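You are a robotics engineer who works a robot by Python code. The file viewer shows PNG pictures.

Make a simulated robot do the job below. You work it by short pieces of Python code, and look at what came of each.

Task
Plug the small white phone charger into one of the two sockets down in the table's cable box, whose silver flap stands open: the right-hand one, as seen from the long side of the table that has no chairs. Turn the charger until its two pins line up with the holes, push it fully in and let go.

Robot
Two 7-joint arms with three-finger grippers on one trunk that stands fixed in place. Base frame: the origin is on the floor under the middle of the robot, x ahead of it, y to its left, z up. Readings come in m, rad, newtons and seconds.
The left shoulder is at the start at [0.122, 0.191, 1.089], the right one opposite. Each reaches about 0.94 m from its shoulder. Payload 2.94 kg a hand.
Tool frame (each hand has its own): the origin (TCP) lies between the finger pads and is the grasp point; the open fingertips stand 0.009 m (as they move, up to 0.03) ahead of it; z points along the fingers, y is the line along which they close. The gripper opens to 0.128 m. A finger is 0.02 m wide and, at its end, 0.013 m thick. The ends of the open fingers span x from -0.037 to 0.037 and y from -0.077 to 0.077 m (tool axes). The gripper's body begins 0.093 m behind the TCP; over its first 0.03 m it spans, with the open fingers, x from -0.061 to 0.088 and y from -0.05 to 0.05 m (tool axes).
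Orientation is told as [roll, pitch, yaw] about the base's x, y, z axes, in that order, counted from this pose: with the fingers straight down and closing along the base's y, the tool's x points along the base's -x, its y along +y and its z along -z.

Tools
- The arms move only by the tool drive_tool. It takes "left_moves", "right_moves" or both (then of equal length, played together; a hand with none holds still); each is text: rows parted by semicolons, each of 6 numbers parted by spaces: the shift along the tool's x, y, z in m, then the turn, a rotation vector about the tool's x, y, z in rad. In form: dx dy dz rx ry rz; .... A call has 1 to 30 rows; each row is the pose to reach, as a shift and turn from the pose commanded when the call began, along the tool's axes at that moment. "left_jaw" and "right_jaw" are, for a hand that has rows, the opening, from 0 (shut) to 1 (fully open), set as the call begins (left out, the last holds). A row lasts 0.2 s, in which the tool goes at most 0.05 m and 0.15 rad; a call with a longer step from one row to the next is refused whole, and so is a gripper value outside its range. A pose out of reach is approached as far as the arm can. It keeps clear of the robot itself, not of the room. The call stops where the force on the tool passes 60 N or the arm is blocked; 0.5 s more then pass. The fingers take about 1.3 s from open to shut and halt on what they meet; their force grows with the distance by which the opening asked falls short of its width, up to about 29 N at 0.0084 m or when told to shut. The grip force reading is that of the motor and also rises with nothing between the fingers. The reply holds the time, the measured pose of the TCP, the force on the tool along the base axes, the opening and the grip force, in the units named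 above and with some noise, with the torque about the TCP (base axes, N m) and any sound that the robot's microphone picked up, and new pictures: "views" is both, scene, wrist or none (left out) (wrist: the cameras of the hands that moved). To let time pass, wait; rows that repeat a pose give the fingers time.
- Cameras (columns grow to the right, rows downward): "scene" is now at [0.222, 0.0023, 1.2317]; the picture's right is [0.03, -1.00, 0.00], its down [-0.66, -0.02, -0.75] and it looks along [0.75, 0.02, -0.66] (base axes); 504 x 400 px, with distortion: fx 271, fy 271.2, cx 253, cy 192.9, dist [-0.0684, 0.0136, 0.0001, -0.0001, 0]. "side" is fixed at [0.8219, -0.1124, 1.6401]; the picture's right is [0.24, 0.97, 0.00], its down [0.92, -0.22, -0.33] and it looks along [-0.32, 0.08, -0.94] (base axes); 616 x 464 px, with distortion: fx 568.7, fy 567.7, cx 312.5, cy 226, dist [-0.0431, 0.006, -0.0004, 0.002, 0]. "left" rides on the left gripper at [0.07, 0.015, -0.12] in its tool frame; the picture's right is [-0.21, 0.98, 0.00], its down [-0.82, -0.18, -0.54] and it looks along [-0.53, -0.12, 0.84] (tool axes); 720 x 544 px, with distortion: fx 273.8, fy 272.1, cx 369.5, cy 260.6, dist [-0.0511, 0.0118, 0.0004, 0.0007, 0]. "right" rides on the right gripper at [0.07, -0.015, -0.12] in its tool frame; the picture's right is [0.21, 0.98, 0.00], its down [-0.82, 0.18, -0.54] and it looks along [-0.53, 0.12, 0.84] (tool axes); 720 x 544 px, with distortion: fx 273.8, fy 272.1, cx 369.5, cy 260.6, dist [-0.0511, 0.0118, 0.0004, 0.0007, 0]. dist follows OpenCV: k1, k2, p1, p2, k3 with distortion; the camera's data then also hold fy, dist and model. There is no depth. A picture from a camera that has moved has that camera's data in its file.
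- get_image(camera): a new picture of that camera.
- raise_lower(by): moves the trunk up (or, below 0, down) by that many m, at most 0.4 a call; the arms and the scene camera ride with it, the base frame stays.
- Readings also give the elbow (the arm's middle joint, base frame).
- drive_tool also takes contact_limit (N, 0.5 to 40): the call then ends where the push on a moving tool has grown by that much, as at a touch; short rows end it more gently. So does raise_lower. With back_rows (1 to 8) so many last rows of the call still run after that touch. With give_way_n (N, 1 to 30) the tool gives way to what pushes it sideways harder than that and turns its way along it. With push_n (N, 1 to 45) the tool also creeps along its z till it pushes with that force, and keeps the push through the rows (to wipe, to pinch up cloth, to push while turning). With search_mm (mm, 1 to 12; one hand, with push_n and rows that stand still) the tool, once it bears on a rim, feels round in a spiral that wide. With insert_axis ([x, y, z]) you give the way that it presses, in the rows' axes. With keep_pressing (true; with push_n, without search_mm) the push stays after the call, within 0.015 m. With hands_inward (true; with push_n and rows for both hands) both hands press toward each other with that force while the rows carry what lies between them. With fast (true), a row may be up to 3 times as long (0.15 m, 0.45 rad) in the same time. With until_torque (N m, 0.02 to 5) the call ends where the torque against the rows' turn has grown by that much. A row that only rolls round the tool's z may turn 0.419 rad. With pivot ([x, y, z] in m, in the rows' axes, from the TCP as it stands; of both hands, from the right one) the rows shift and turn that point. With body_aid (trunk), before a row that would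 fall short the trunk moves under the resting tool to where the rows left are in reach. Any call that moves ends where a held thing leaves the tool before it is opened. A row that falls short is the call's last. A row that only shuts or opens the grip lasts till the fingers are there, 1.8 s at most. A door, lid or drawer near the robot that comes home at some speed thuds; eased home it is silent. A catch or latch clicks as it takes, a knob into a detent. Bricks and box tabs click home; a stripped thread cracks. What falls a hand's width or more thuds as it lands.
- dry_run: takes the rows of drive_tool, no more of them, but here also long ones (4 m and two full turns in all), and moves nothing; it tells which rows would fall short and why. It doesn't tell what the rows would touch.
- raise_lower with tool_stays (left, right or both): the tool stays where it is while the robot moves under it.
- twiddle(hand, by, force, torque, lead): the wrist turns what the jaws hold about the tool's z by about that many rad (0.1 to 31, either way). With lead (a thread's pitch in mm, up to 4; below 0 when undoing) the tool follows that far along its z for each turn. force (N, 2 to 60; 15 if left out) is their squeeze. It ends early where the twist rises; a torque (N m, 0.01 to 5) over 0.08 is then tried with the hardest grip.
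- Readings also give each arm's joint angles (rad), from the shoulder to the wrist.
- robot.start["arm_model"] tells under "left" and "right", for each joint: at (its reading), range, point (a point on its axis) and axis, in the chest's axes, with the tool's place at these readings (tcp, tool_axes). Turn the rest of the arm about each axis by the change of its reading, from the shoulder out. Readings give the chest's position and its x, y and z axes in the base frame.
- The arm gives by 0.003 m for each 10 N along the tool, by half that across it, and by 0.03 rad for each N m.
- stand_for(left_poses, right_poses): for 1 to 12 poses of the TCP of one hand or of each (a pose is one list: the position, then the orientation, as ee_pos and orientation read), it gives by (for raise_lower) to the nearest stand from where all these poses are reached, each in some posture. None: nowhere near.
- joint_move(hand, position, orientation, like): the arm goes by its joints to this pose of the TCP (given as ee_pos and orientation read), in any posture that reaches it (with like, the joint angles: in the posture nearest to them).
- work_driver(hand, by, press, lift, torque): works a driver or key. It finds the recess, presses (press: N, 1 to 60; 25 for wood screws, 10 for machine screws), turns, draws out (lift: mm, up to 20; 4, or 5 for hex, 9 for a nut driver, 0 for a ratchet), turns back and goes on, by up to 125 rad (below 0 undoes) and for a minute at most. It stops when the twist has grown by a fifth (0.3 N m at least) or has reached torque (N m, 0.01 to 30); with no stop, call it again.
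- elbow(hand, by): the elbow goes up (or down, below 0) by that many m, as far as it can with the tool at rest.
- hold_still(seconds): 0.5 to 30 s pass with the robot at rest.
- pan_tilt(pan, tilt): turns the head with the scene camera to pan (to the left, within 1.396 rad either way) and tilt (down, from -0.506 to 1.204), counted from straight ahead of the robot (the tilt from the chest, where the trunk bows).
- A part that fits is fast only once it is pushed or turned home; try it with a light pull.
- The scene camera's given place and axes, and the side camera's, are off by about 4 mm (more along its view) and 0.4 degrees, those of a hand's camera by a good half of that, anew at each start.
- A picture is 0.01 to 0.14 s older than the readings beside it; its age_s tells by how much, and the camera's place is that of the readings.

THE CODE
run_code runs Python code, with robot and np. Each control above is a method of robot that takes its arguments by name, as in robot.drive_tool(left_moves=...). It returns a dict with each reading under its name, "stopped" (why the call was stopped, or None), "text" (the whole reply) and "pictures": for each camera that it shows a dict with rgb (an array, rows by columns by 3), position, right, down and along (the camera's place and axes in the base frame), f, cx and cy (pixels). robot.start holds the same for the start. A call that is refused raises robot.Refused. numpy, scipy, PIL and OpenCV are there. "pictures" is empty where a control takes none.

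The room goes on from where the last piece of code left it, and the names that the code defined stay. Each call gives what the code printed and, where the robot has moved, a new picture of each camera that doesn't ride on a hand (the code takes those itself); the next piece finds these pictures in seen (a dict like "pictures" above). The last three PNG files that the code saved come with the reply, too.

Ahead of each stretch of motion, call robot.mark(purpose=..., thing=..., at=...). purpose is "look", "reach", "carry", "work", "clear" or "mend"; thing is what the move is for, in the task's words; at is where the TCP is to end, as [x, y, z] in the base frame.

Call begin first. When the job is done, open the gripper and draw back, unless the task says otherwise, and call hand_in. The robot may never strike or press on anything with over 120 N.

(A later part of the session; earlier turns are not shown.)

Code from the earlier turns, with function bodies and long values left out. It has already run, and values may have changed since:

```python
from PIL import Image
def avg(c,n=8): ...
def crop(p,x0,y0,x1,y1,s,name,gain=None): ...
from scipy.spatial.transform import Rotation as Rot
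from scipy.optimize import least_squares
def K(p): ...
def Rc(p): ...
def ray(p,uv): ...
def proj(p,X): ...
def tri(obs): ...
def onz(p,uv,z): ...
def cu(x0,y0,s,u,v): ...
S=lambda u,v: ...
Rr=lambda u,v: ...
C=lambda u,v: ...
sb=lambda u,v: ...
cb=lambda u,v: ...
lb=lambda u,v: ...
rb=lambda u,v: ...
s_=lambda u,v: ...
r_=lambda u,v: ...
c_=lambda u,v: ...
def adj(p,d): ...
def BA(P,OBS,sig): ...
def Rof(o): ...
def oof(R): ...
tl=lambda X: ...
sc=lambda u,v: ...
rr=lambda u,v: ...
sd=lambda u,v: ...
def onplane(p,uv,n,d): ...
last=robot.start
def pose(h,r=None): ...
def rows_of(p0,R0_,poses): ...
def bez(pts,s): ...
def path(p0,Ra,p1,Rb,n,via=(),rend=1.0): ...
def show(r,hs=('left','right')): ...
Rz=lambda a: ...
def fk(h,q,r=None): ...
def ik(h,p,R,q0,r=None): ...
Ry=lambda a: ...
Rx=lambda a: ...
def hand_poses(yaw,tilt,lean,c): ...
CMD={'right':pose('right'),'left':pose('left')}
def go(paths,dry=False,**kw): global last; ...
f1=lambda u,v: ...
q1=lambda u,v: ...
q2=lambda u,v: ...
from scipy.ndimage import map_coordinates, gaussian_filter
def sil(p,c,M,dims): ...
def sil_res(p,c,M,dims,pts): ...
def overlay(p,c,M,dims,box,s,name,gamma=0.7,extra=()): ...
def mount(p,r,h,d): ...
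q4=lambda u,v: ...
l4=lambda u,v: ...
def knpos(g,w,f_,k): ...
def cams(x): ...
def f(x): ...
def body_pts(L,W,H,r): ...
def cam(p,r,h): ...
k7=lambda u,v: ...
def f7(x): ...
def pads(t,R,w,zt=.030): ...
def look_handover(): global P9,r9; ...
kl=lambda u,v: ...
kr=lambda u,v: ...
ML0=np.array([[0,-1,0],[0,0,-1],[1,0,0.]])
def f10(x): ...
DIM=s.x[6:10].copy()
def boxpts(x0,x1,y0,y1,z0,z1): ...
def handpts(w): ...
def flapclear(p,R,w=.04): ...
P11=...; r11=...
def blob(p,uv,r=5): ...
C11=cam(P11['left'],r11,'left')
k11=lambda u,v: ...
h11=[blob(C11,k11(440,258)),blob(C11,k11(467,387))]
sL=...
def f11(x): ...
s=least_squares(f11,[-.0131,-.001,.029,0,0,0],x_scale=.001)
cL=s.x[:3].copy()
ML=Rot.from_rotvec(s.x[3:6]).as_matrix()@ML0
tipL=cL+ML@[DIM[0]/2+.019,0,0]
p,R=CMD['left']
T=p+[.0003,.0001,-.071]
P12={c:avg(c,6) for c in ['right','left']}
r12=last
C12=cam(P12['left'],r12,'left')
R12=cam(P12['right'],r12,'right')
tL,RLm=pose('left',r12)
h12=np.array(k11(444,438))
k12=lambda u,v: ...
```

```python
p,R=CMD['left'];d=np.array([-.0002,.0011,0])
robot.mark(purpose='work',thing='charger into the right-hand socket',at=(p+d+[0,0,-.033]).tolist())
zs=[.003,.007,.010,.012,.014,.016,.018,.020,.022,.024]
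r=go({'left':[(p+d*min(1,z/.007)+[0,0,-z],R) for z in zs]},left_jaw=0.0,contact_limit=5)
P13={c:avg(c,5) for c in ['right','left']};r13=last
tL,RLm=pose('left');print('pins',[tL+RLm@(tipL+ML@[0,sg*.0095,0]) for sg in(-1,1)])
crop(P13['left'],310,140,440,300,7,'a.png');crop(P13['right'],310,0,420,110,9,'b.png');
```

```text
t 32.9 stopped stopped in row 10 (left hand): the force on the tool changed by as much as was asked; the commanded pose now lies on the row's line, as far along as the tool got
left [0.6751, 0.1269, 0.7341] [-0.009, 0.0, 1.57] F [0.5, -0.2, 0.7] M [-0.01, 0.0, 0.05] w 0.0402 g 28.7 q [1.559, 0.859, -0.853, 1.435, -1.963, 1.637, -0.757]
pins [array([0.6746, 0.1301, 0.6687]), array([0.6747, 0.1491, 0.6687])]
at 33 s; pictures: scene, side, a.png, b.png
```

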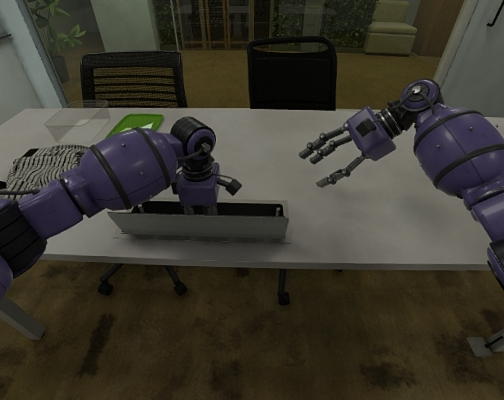

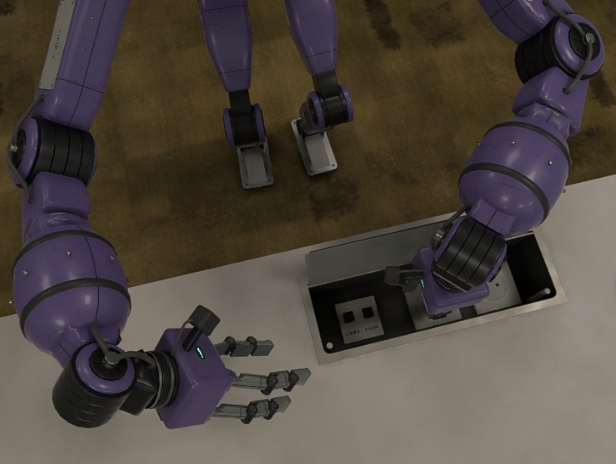

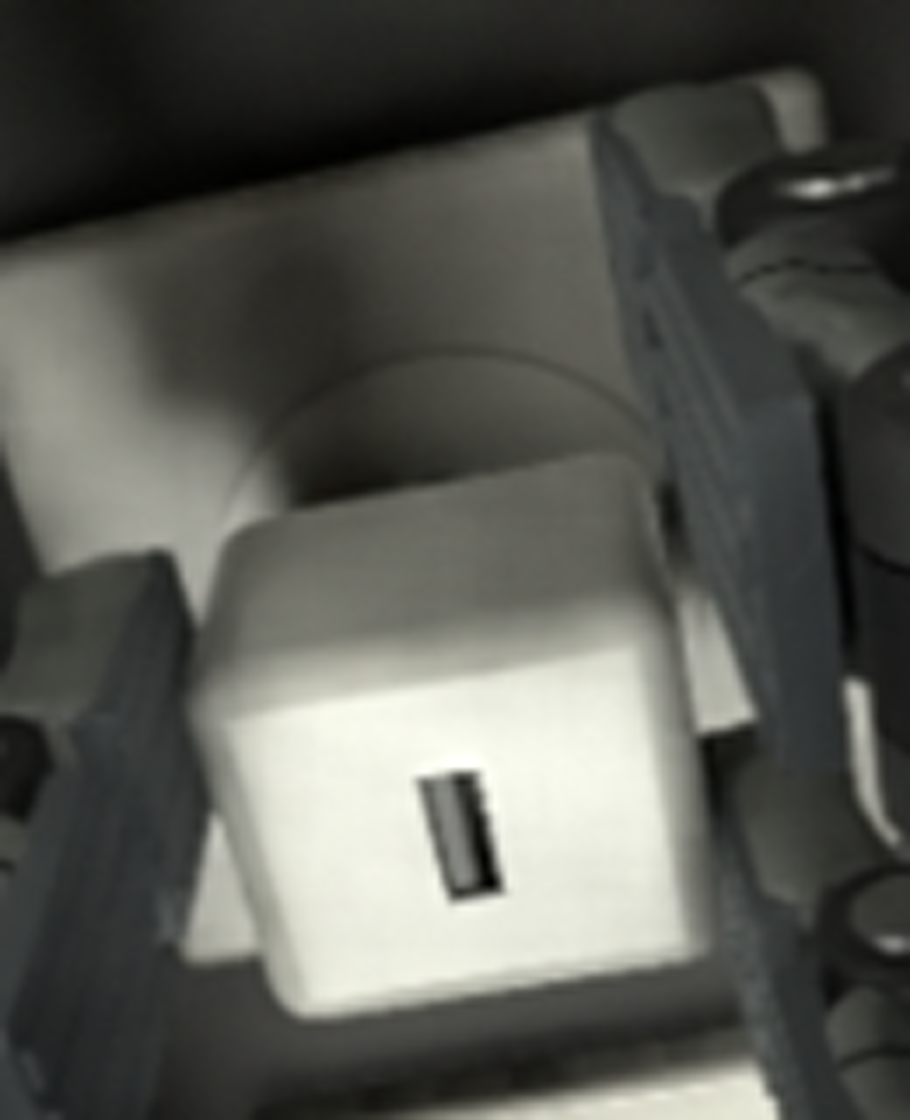

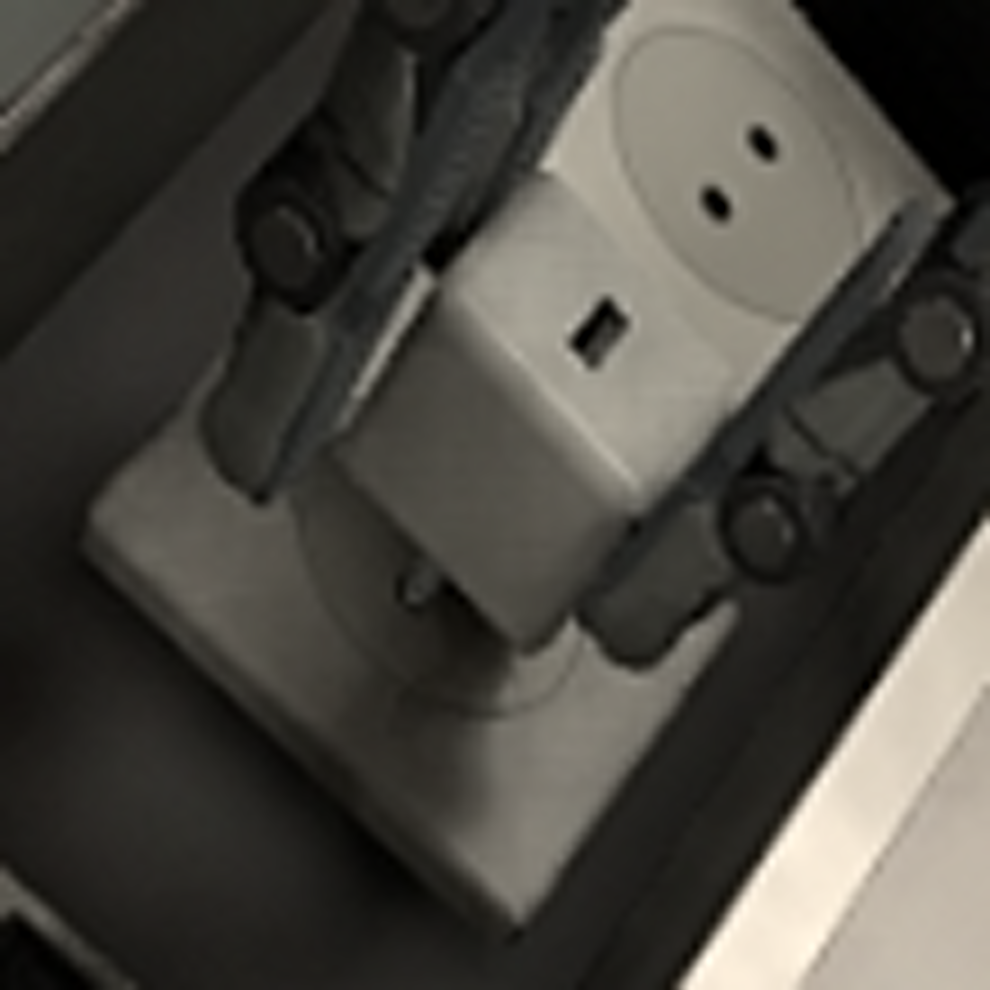

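```python
p,R=CMD['left']
r=go({'left':[(p+[0,0,-z],R) for z in np.linspace(.002,.022,11)]},left_jaw=0.0,contact_limit=20)
print(r['text'])
P14={c:avg(c,5) for c in ['right','left']};r14=last
tL,RLm=pose('left');print('pins',[tL+RLm@(tipL+ML@[0,sg*.0095,0]) for sg in(-1,1)])
crop(P14['left'],310,140,440,300,7,'a.png');crop(P14['right'],310,0,420,110,9,'b.png');
```

```text
t 35.7 stopped stopped in row 11 (left hand): the force on the tool changed by as much as was asked; the commanded pose now lies on the row's line, as far along as the tool got
left [0.6753, 0.127, 0.723] [-0.01, 0.0, 1.574] F [-0.6, -3.6, -0.3] M [-0.05, -0.09, 0.05] w 0.0402 g 28.8 q [1.55, 0.853, -0.862, 1.426, -1.972, 1.62, -0.756]
t: 35.7
left_ee_pos: [0.6753, 0.127, 0.723]
left_orientation: [-0.01, 0.0, 1.574]
left_wrist_force: [-0.6, -3.6, -0.3]
left_moment: [-0.05, -0.09, 0.05]
left_gripper_width: 0.0402
left_grasp_force: 28.8
left_joint angles: [1.55, 0.853, -0.862, 1.426, -1.972, 1.62, -0.756]
left_elbow: [0.4194, 0.3521, 0.9548]
right_ee_pos: [0.7396, -0.1514, 0.867]
right_orientation: [0.485, 0.656, -0.915]
right_wrist_force: [-0.1, -0.1, 0.3]
right_moment: [-0.01, 0.01, 0.04]
right_gripper_width: 0.0637
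right_grasp_force: 0.1
right_joint angles: [1.47, 0.859, -0.276, 1.114, -1.524, 1.595, -1.7]
right_elbow: [0.4076, -0.3699, 0.9498]
left joints allow a turn about the tool's z of: [1.222, -4.014]
trunk travel left (down, up): [-0.296, 0.251]
chest position: [0.0741, -0.0002, 1.0932]
chest axes: [[0.8216, 0.0001, -0.5701], [0.0, 1.0, 0.0002], [0.5701, -0.0001, 0.8216]]
head pan, tilt: [0.026, 0.724]
stopped in row 11 (left hand): the force on the tool changed by as much as was asked; the commanded pose now lies on the row's line, as far along as the tool got
pins [array([0.6749, 0.1302, 0.6576]), array([0.6749, 0.1492, 0.6576])]
at 36 s; pictures: scene, side, a.png, b.png
```

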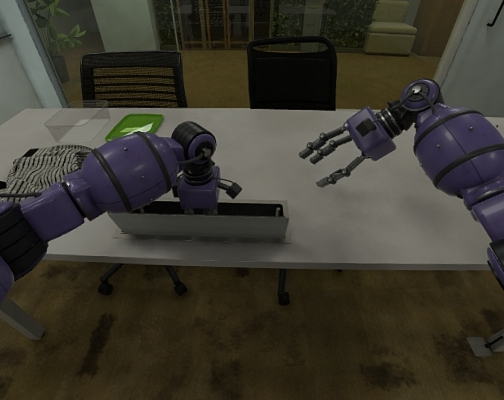

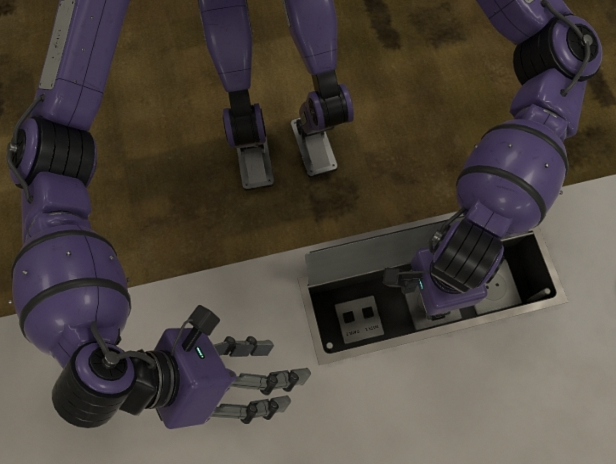

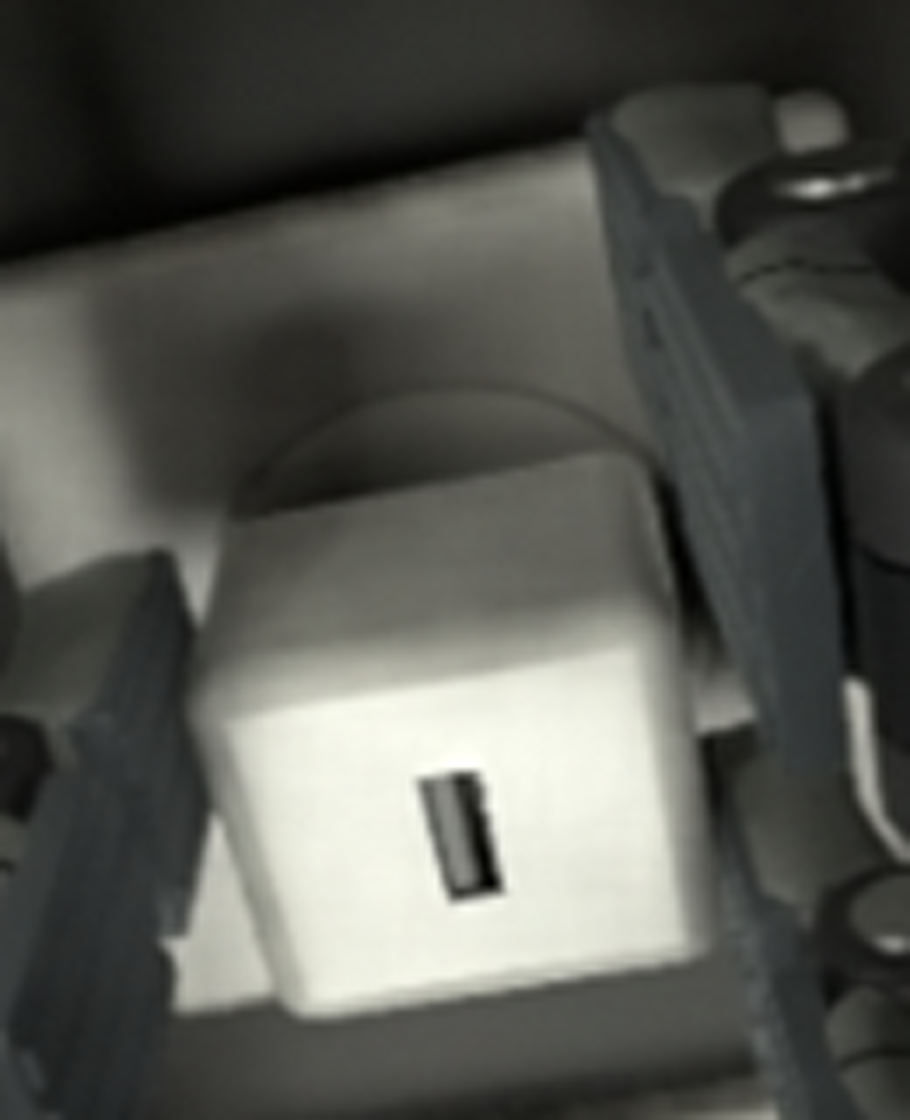

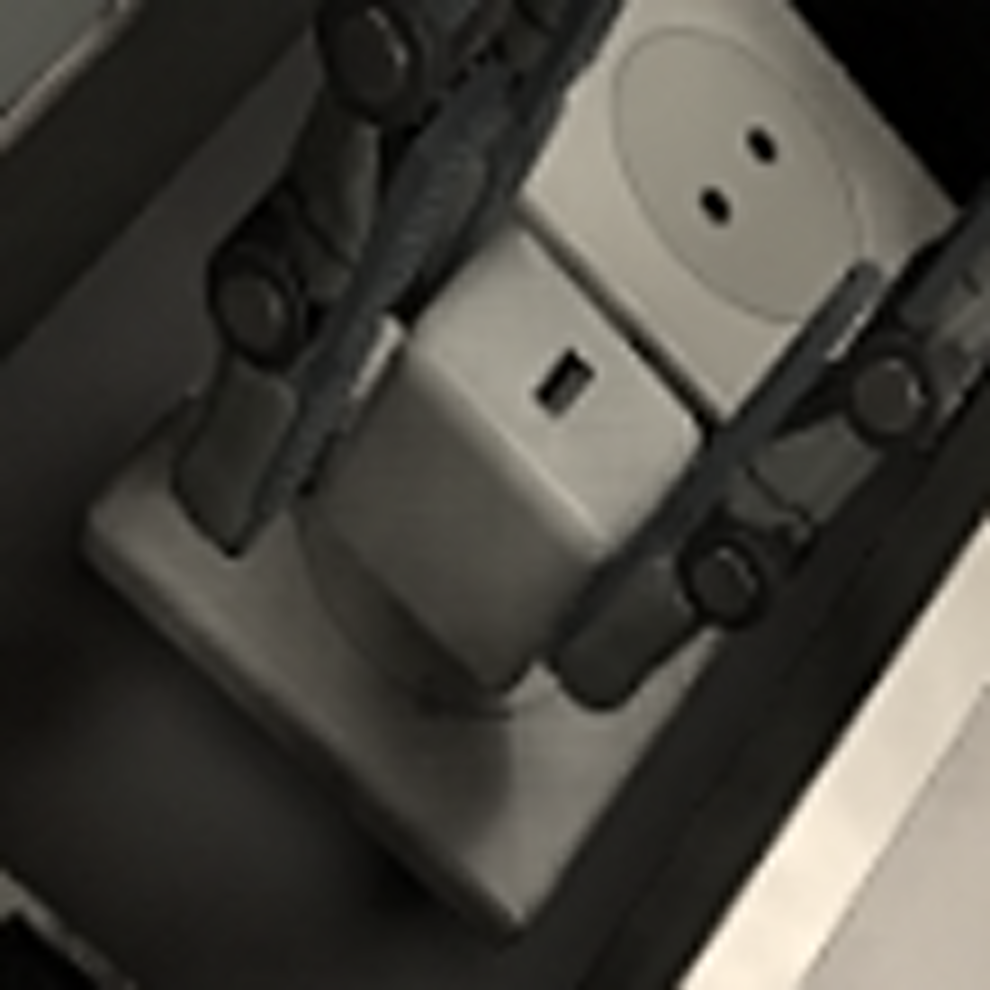

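```python
p,R=CMD['left']
r=go({'left':[(p+[0,-.0003,-z],R) for z in [.003,.006,.008,.010,.012,.014,.016,.018,.0195,.021]]},left_jaw=0.0,contact_limit=36)
P15={c:avg(c,6) for c in ['right','left']};r15=last
print([l for l in r['text'].split('\n') if 'sound' in l or 'click' in l])
tL,RLm=pose('left');print('pins',[tL+RLm@(tipL+ML@[0,sg*.0095,0]) for sg in(-1,1)])
crop(P15['left'],310,140,440,300,7,'a.png');crop(P15['right'],310,0,420,110,9,'b.png');
```

```text
t 37.9 stopped None
left [0.6747, 0.1259, 0.7206] [-0.008, -0.011, 1.577] F [-3.2, 2.9, 30.9] M [0.51, 0.13, 0.19] w 0.0402 g 28.5 q [1.552, 0.841, -0.871, 1.407, -1.981, 1.62, -0.756]
[]
pins [array([0.6741, 0.1298, 0.6553]), array([0.6741, 0.1488, 0.6554])]
at 38 s; pictures: scene, side, a.png, b.png
```

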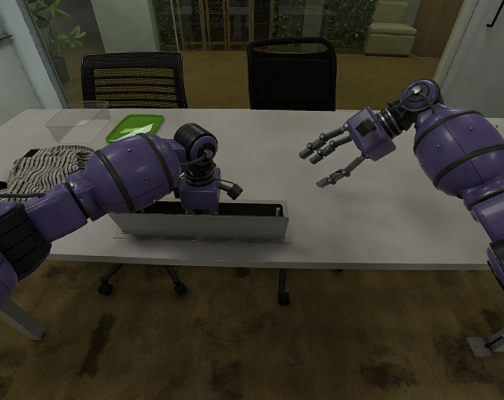

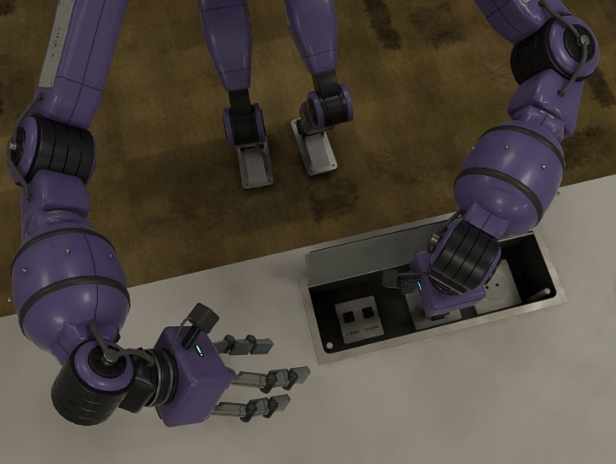

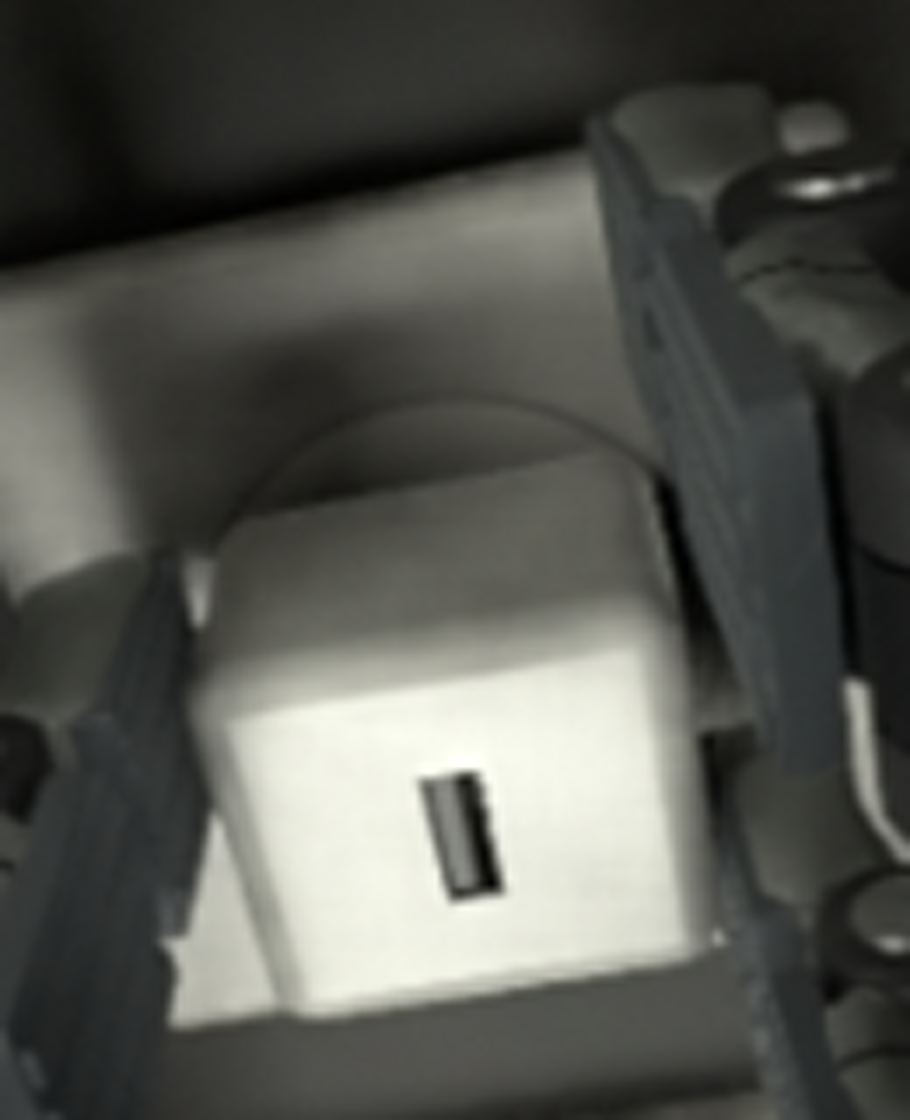

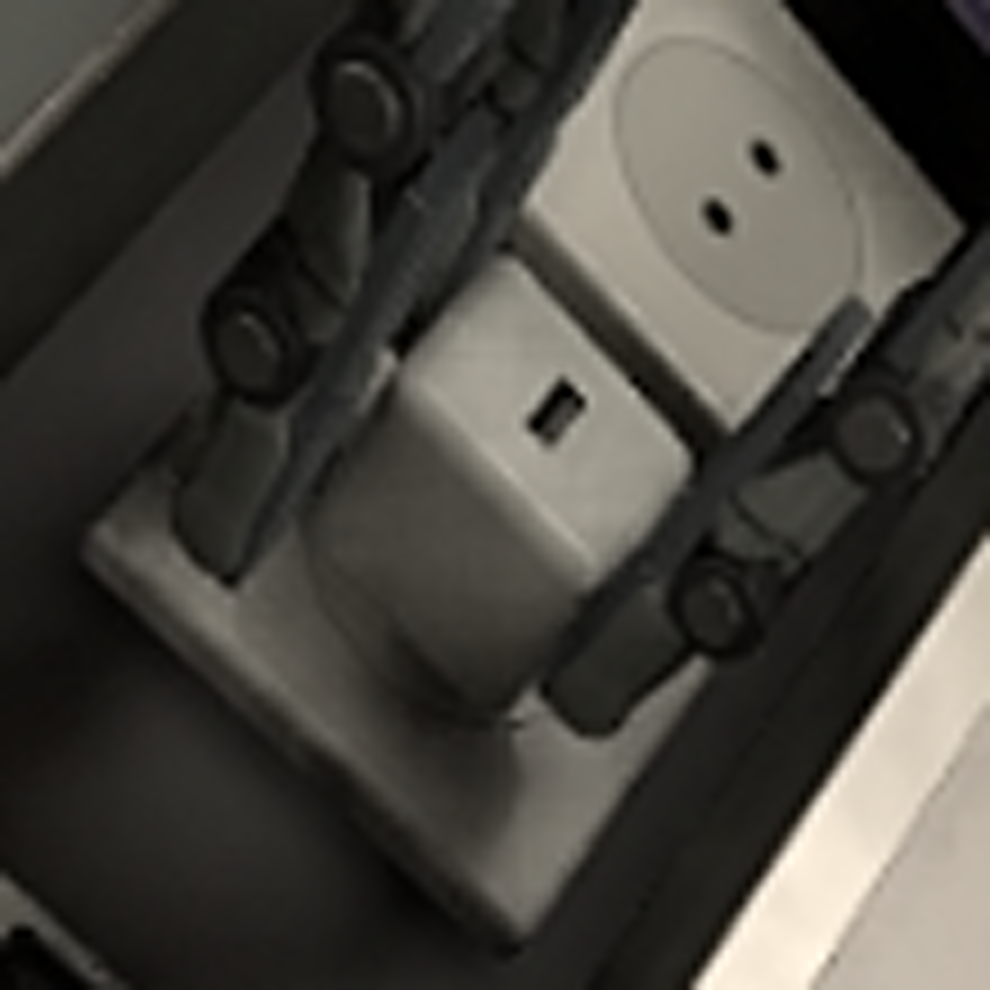

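```python
def circle_fit(p,c0,rad,angs,z):
    g=gaussian_filter(np.log(p['rgb'].mean(2)+3),.5);pts=[]
    for t in angs:
        rs=np.linspace(rad-.004,rad+.004,81);Xs=np.c_[c0[0]+rs*np.cos(t),c0[1]+rs*np.sin(t),np.full(81,z)]
        uv=proj(p,Xs);v=map_coordinates(g,uv[:,::-1].T,order=3);v=v-np.polyval(np.polyfit(rs,v,1),rs);i=np.argmin(v[12:-12])+12;pts.append(Xs[i,:2])
    return np.array(pts)
def cf(pts,rad=None):
    s=least_squares(lambda x:np.linalg.norm(pts-x[:2],axis=1)-(rad or x[2]),[.675,.14,.026],loss='cauchy',f_scale=.0002);return s.x,np.median(np.abs(s.fun))
R11=cam(P11['right'],r11,'right');zf=.672
print('L11',cf(circle_fit(C11,[.675,.141],.026,np.radians(np.arange(-140,50,5)),zf)))
print('R11',cf(circle_fit(R11,[.675,.139],.026,np.radians(np.arange(0,360,5)),zf)))
hs=[blob(R11,uv,3) for uv in [k12(412,592),(361,57)]];print([onz(R11,h,zf) for h in hs])
rad=cf(circle_fit(C11,[.675,.141],.026,np.radians(np.arange(-140,50,5)),zf))[0][2]
def gap(Pk,rk,usbR,usbL=(462,835)):
    Lk=cam(Pk['left'],rk,'left');Rk=cam(Pk['right'],rk,'right')
    cl,e1=cf(circle_fit(Lk,[.675,.141],rad,np.radians(np.arange(-125,-50,3)),zf),rad)
    cr,e2=cf(circle_fit(Rk,[.675,.139],rad,np.radians(np.arange(-140,-45,3)),zf),rad)
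    L2=adj(Lk,np.r_[-cl[:2],-zf,0,0,0]);R2=adj(Rk,np.r_[-cr[:2],-zf,0,0,0])
    u=tri([(L2,k11(*usbL)),(R2,k12(*usbR))]);print(cl[:2],cr[:2],round(e1,5),round(e2,5),'usb rel. socket',u[0],'tcp z',rk['left_ee_pos'][2]);return L2,R2
G=[gap(P12,r12,(670,235)),gap(P13,r13,(600,333)),gap(P14,r14,(565,384)),gap(P15,r15,(557,413))]
Mw=pose('left')[1]@ML
A=overlay(G[3][1],np.array([0,0,DIM[0]/2]),Mw,DIM,(330,15,400,95),9,None,gamma=.5)
B=overlay(G[0][1],np.array([0,0,DIM[0]/2+.0304]),Mw,DIM,(330,5,400,85),9,None,gamma=.5)
Image.fromarray(np.hstack([A,B])).save('a.png')
overlay(G[3][0],np.array([0,0,DIM[0]/2]),Mw,DIM,(320,180,430,300),8,'b.png');
```

```text
L11 (array([0.6749, 0.1409, 0.025 ]), np.float64(7.539302640934172e-05))
R11 (array([0.6756, 0.1389, 0.0245]), np.float64(0.00013102525494238307))
[array([0.6755, 0.1293, 0.672 ]), array([0.6755, 0.1483, 0.672 ])]
[0.6748 0.1406] [0.6757 0.1393] 5e-05 0.00013 usb rel. socket [0.0009 0.0018 0.063 ] tcp z 0.751
[0.6744 0.1402] [0.6767 0.1391] 6e-05 0.0002 usb rel. socket [-0.0002  0.0024  0.0451] tcp z 0.7341
[0.6766 0.1402] [0.6767 0.1391] 6e-05 0.00017 usb rel. socket [-0.0003  0.0017  0.0361] tcp z 0.723
[0.6769 0.1412] [0.6751 0.1396] 4e-05 0.00029 usb rel. socket [-0.0005  0.0016  0.033 ] tcp z 0.7206
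at 38 s; pictures: a.png, b.png
```

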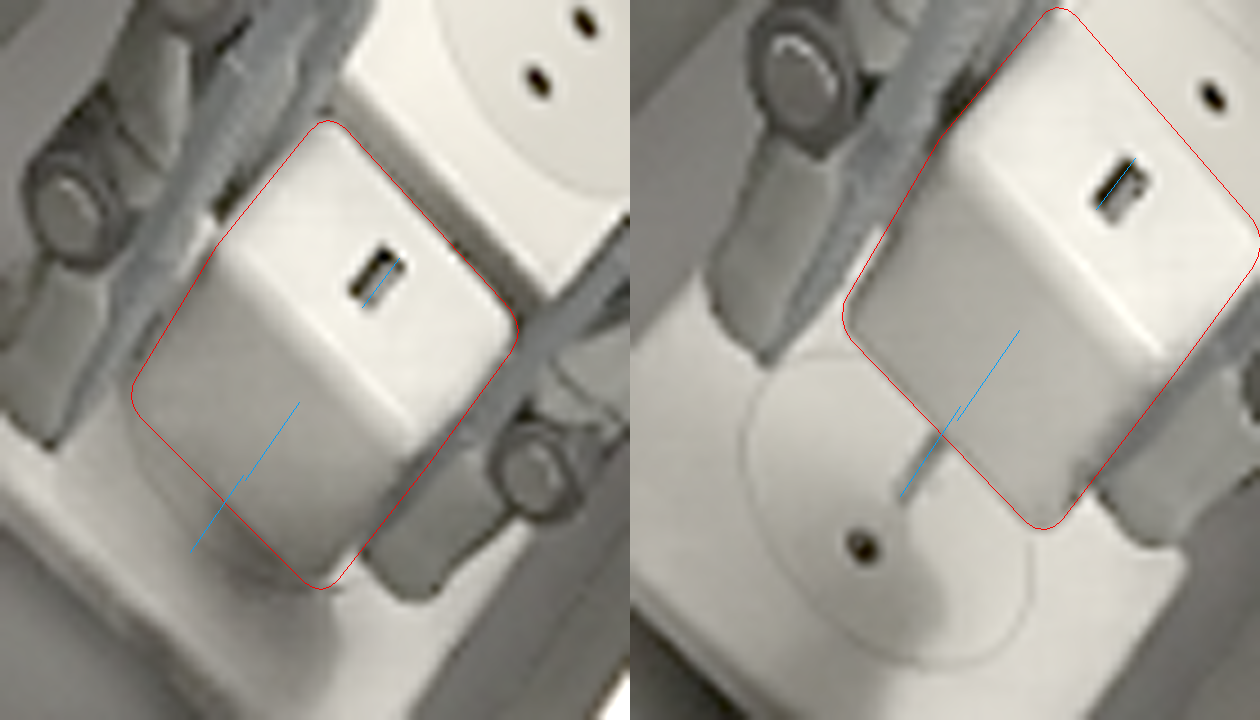

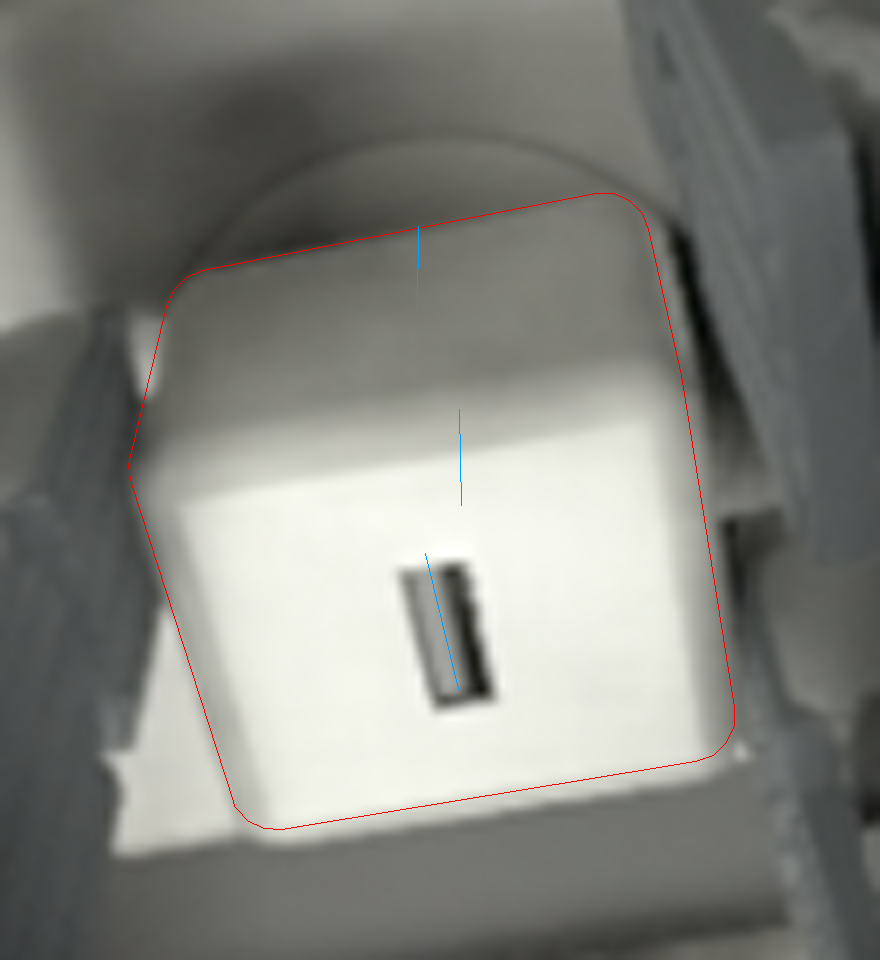

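```python
p,R=CMD['left']
r=go({'left':[(p+[0,0,-z],R) for z in [.002,.004,.006,.007]]},left_jaw=0.0)
P16={c:avg(c,6) for c in ['right','left']};r16=last
crop(P16['left'],310,140,440,300,7,'a.png');crop(P16['right'],310,0,420,110,9,'b.png');
def shift(A,B,box):
    x0,y0,x1,y1=box;g=lambda p:(lambda l:l-gaussian_filter(l,3))(np.log(p['rgb'].mean(2)+3));a_,b_=g(A),g(B);yy,xx=np.mgrid[y0:y1,x0:x1]
    return least_squares(lambda d:(map_coordinates(b_,[yy+d[1],xx+d[0]],order=3)-a_[y0:y1,x0:x1]).ravel(),[0.01,0.01],diff_step=None).x
for A_,B_ in [(P14,P15),(P15,P16)]: print('usb',shift(A_['left'],B_['left'],(366,246,386,272)),'circle',shift(A_['left'],B_['left'],(358,192,388,203)))
```

```text
t 38.9 stopped None
left [0.6751, 0.1259, 0.7172] [-0.007, -0.013, 1.586] F [-4.7, 0.7, 35.9] M [0.56, 0.22, 0.4] w 0.0398 g 28.8 q [1.552, 0.836, -0.876, 1.396, -1.986, 1.616, -0.75]
usb [ 0.1042 -0.0144] circle [0.0154 1.6637]
usb [0.1624 3.7852] circle [0.2095 2.0917]
at 39 s; pictures: scene, side, a.png, b.png
```

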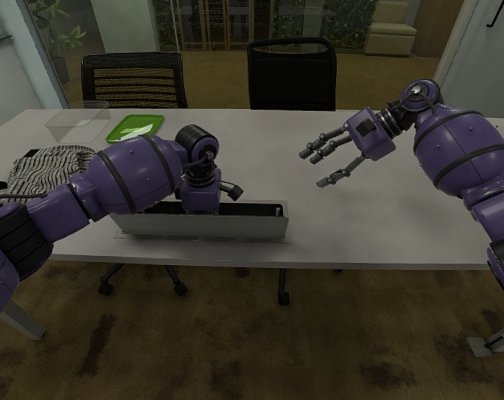

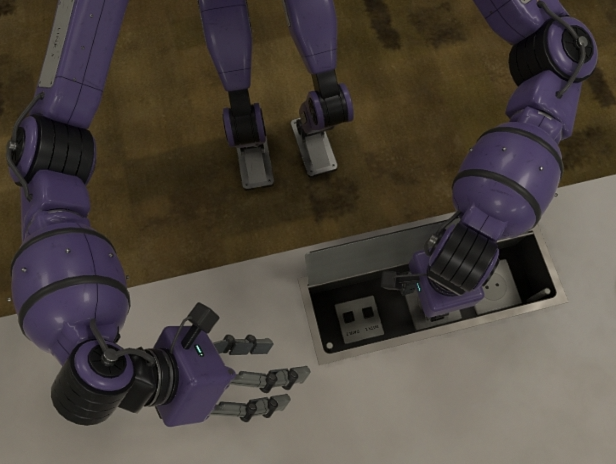

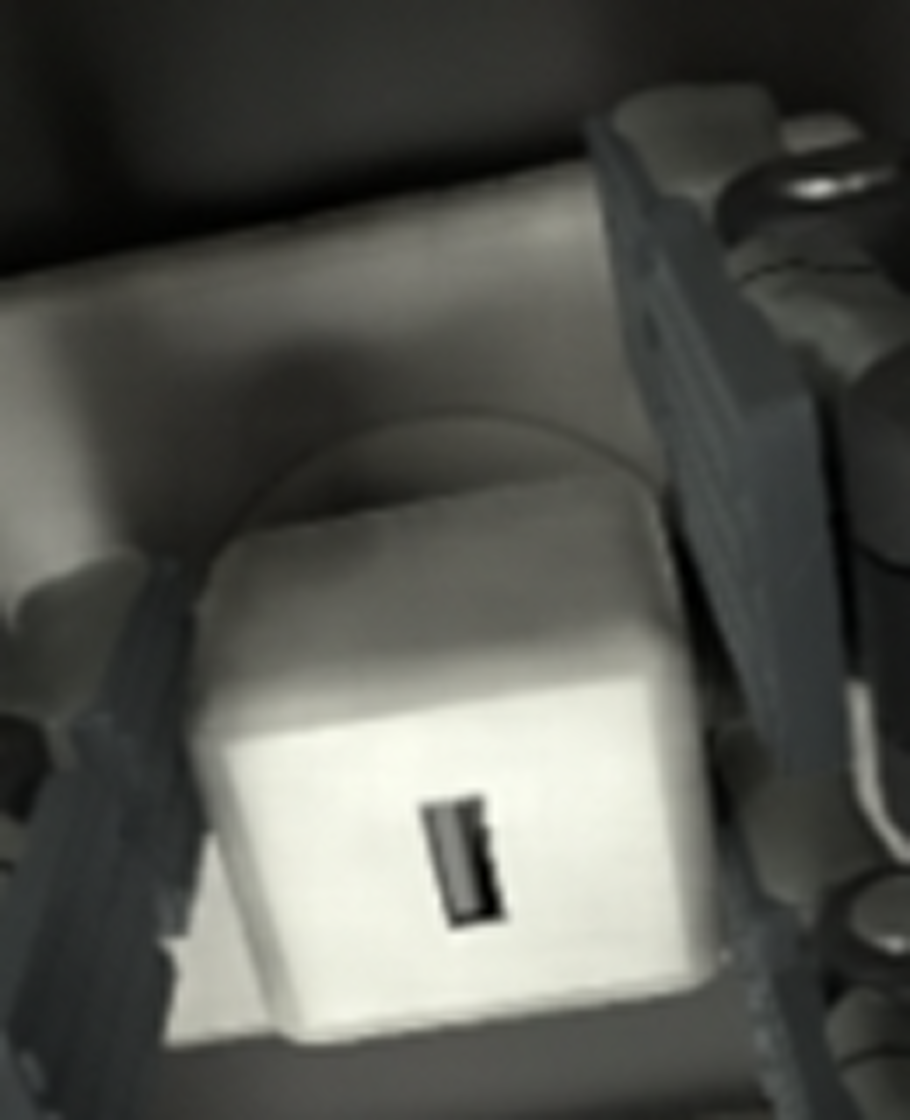

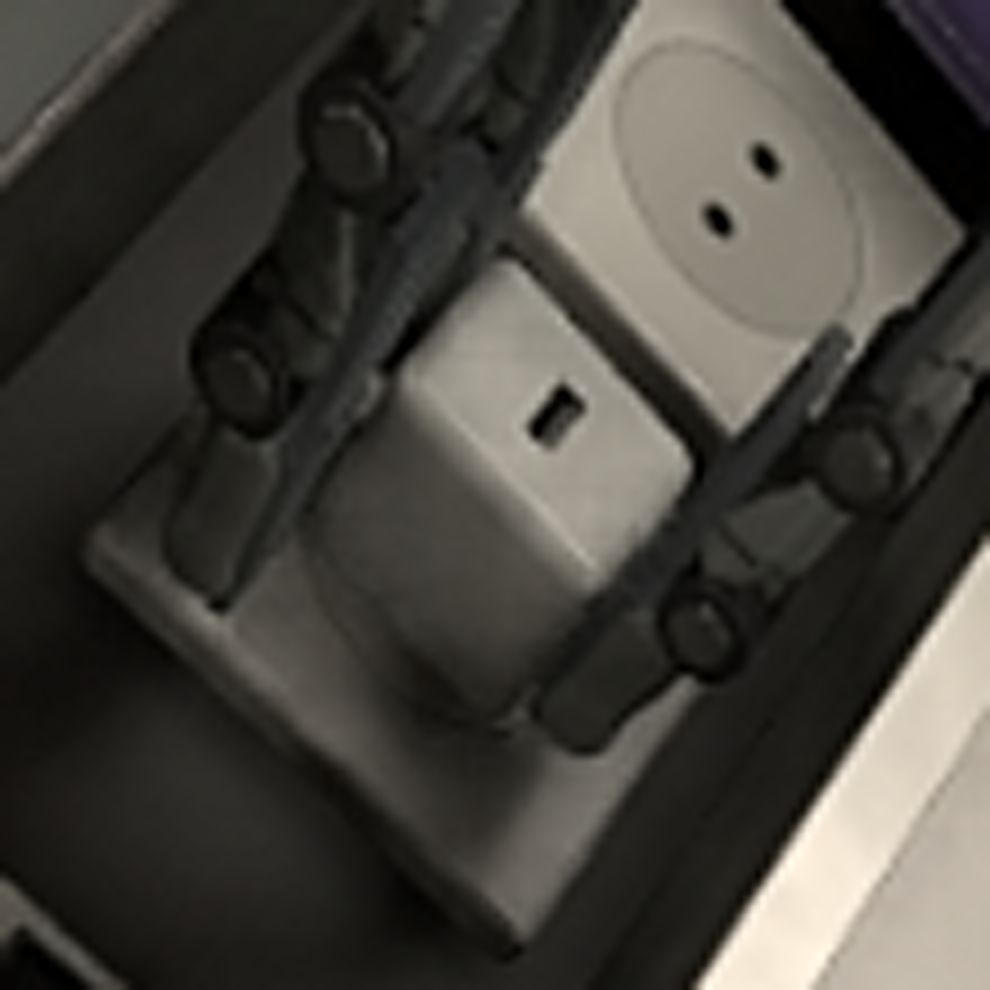

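```python
p,R=CMD['left'];print(p);T=np.array([p[0],p[1],.7205])
robot.mark(purpose='work',thing='light pull on the charger',at=T.tolist())
pp=path(p,R,T,R,5)
r=go({'left':pp+[pp[-1]]*2},left_jaw=0.0);print(r.get('left_mean force'))
P17={c:avg(c,8) for c in ['right','left']};r17=last
crop(P17['left'],310,140,440,300,7,'a.png');crop(P17['right'],310,0,420,110,9,'b.png');
print('usb',shift(P16['left'],P17['left'],(366,250,386,276)),'circle',shift(P16['left'],P17['left'],(358,194,388,205)))
for A_,B_ in [(P14,P15),(P15,P16),(P16,P17)]: print('R usb',shift(A_['right'],B_['right'],(367,40,378,51)),'holes',shift(A_['right'],B_['right'],(386,13,399,28)))
```

```text
[0.6753 0.1267 0.695 ]
t 40.6 stopped None
left [0.675, 0.1264, 0.7172] [-0.004, -0.001, 1.581] F [3.2, -2.7, -9.2] M [0.01, -0.24, 0.23] w 0.0398 g 27.8 q [1.546, 0.85, -0.871, 1.419, -1.974, 1.609, -0.75]
[3.51, -2.38, -9.67]
usb [-0.0525  0.2668] circle [-0.021   0.1187]
R usb [-0.9106  3.3509] holes [0.3883 1.3529]
R usb [-0.0573  0.5495] holes [0.0505 0.3624]
R usb [-0.8235 -2.992 ] holes [-0.7112 -2.5925]
at 41 s; pictures: scene, side, a.png, b.png
```

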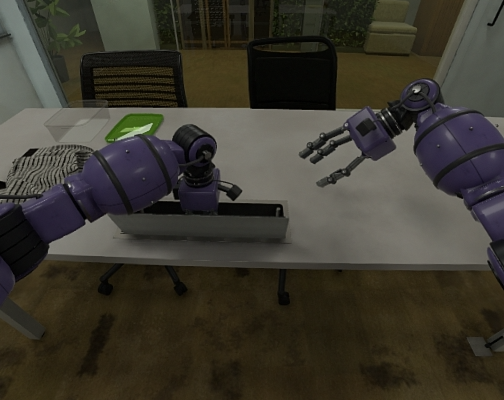

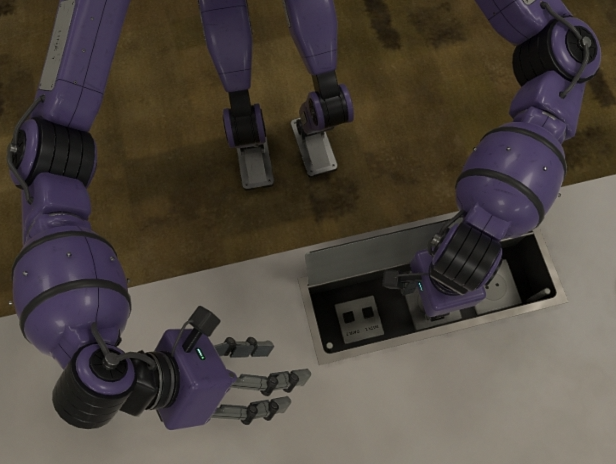

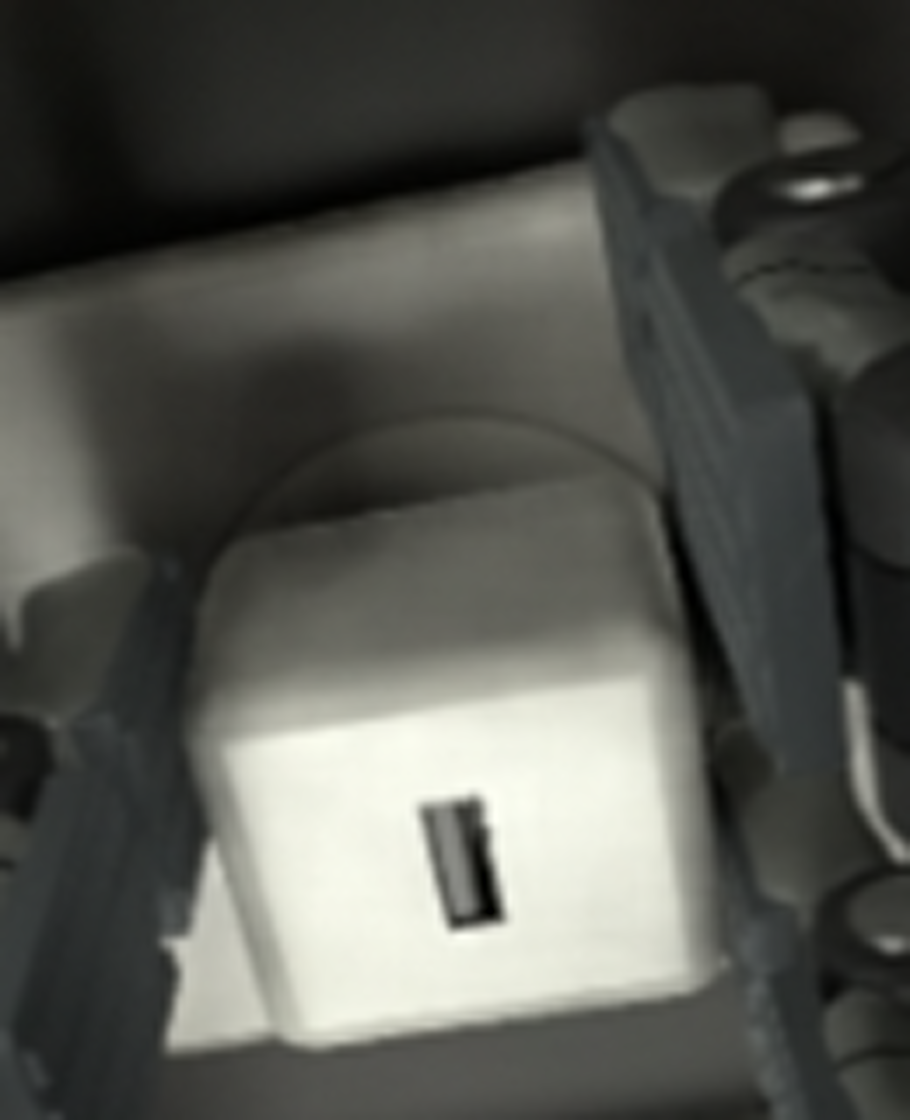

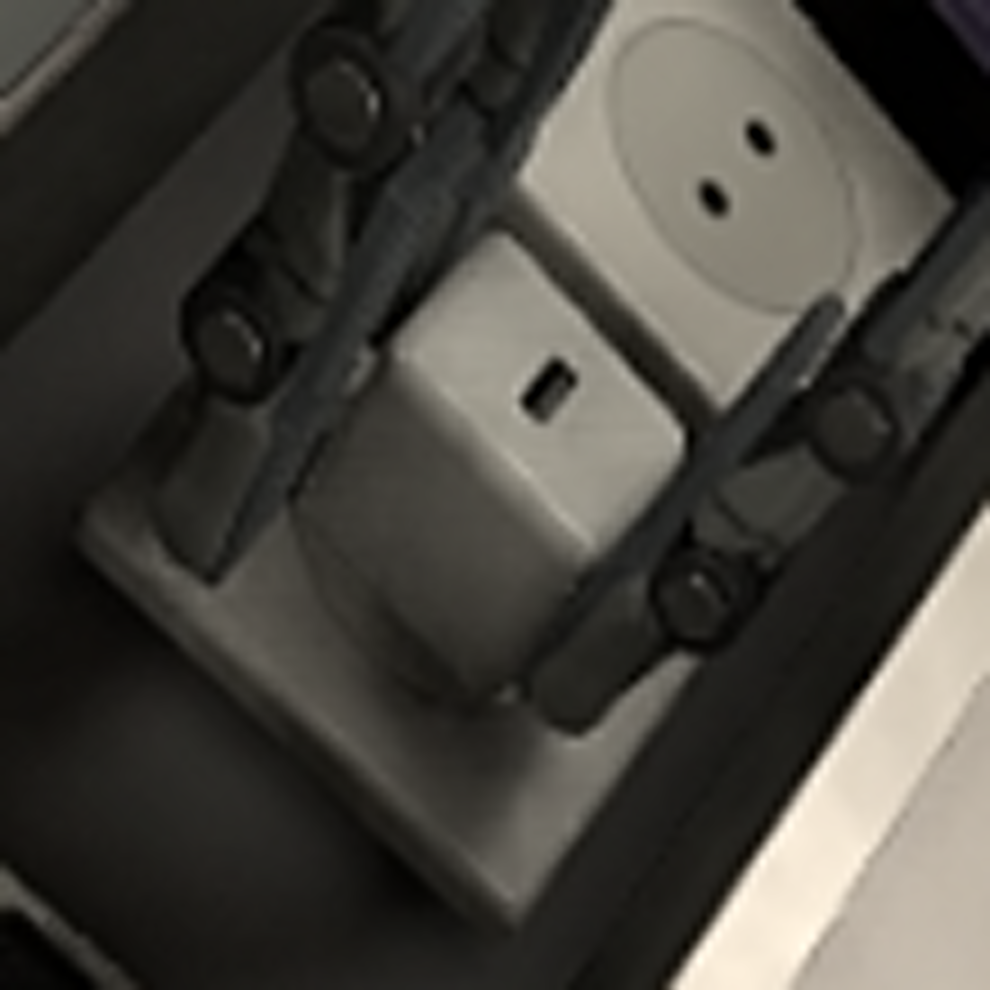

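```python
L2=adj(C11,np.r_[-.6749,-.1409,-zf,0,0,0]);R2=adj(R11,np.r_[-.6755,-.1388,-zf,0,0,0])
Mw=pose('left',r11)[1]@ML
h=0.8215-0.7206
A=overlay(R2,np.array([0,.0007,DIM[0]/2+h]),Mw,DIM,(375,0,420,36),20,None,gamma=.7)
Image.fromarray(A).save('a.png')
overlay(L2,np.array([-.0003,.0007,DIM[0]/2+h]),Mw,DIM,(345,170,405,225),16,'b.png')
crop(255*(P17['right']['rgb']/255)**.5,335,35,390,90,16,'c.png');
```

```text
at 41 s; pictures: a.png, b.png, c.png
```

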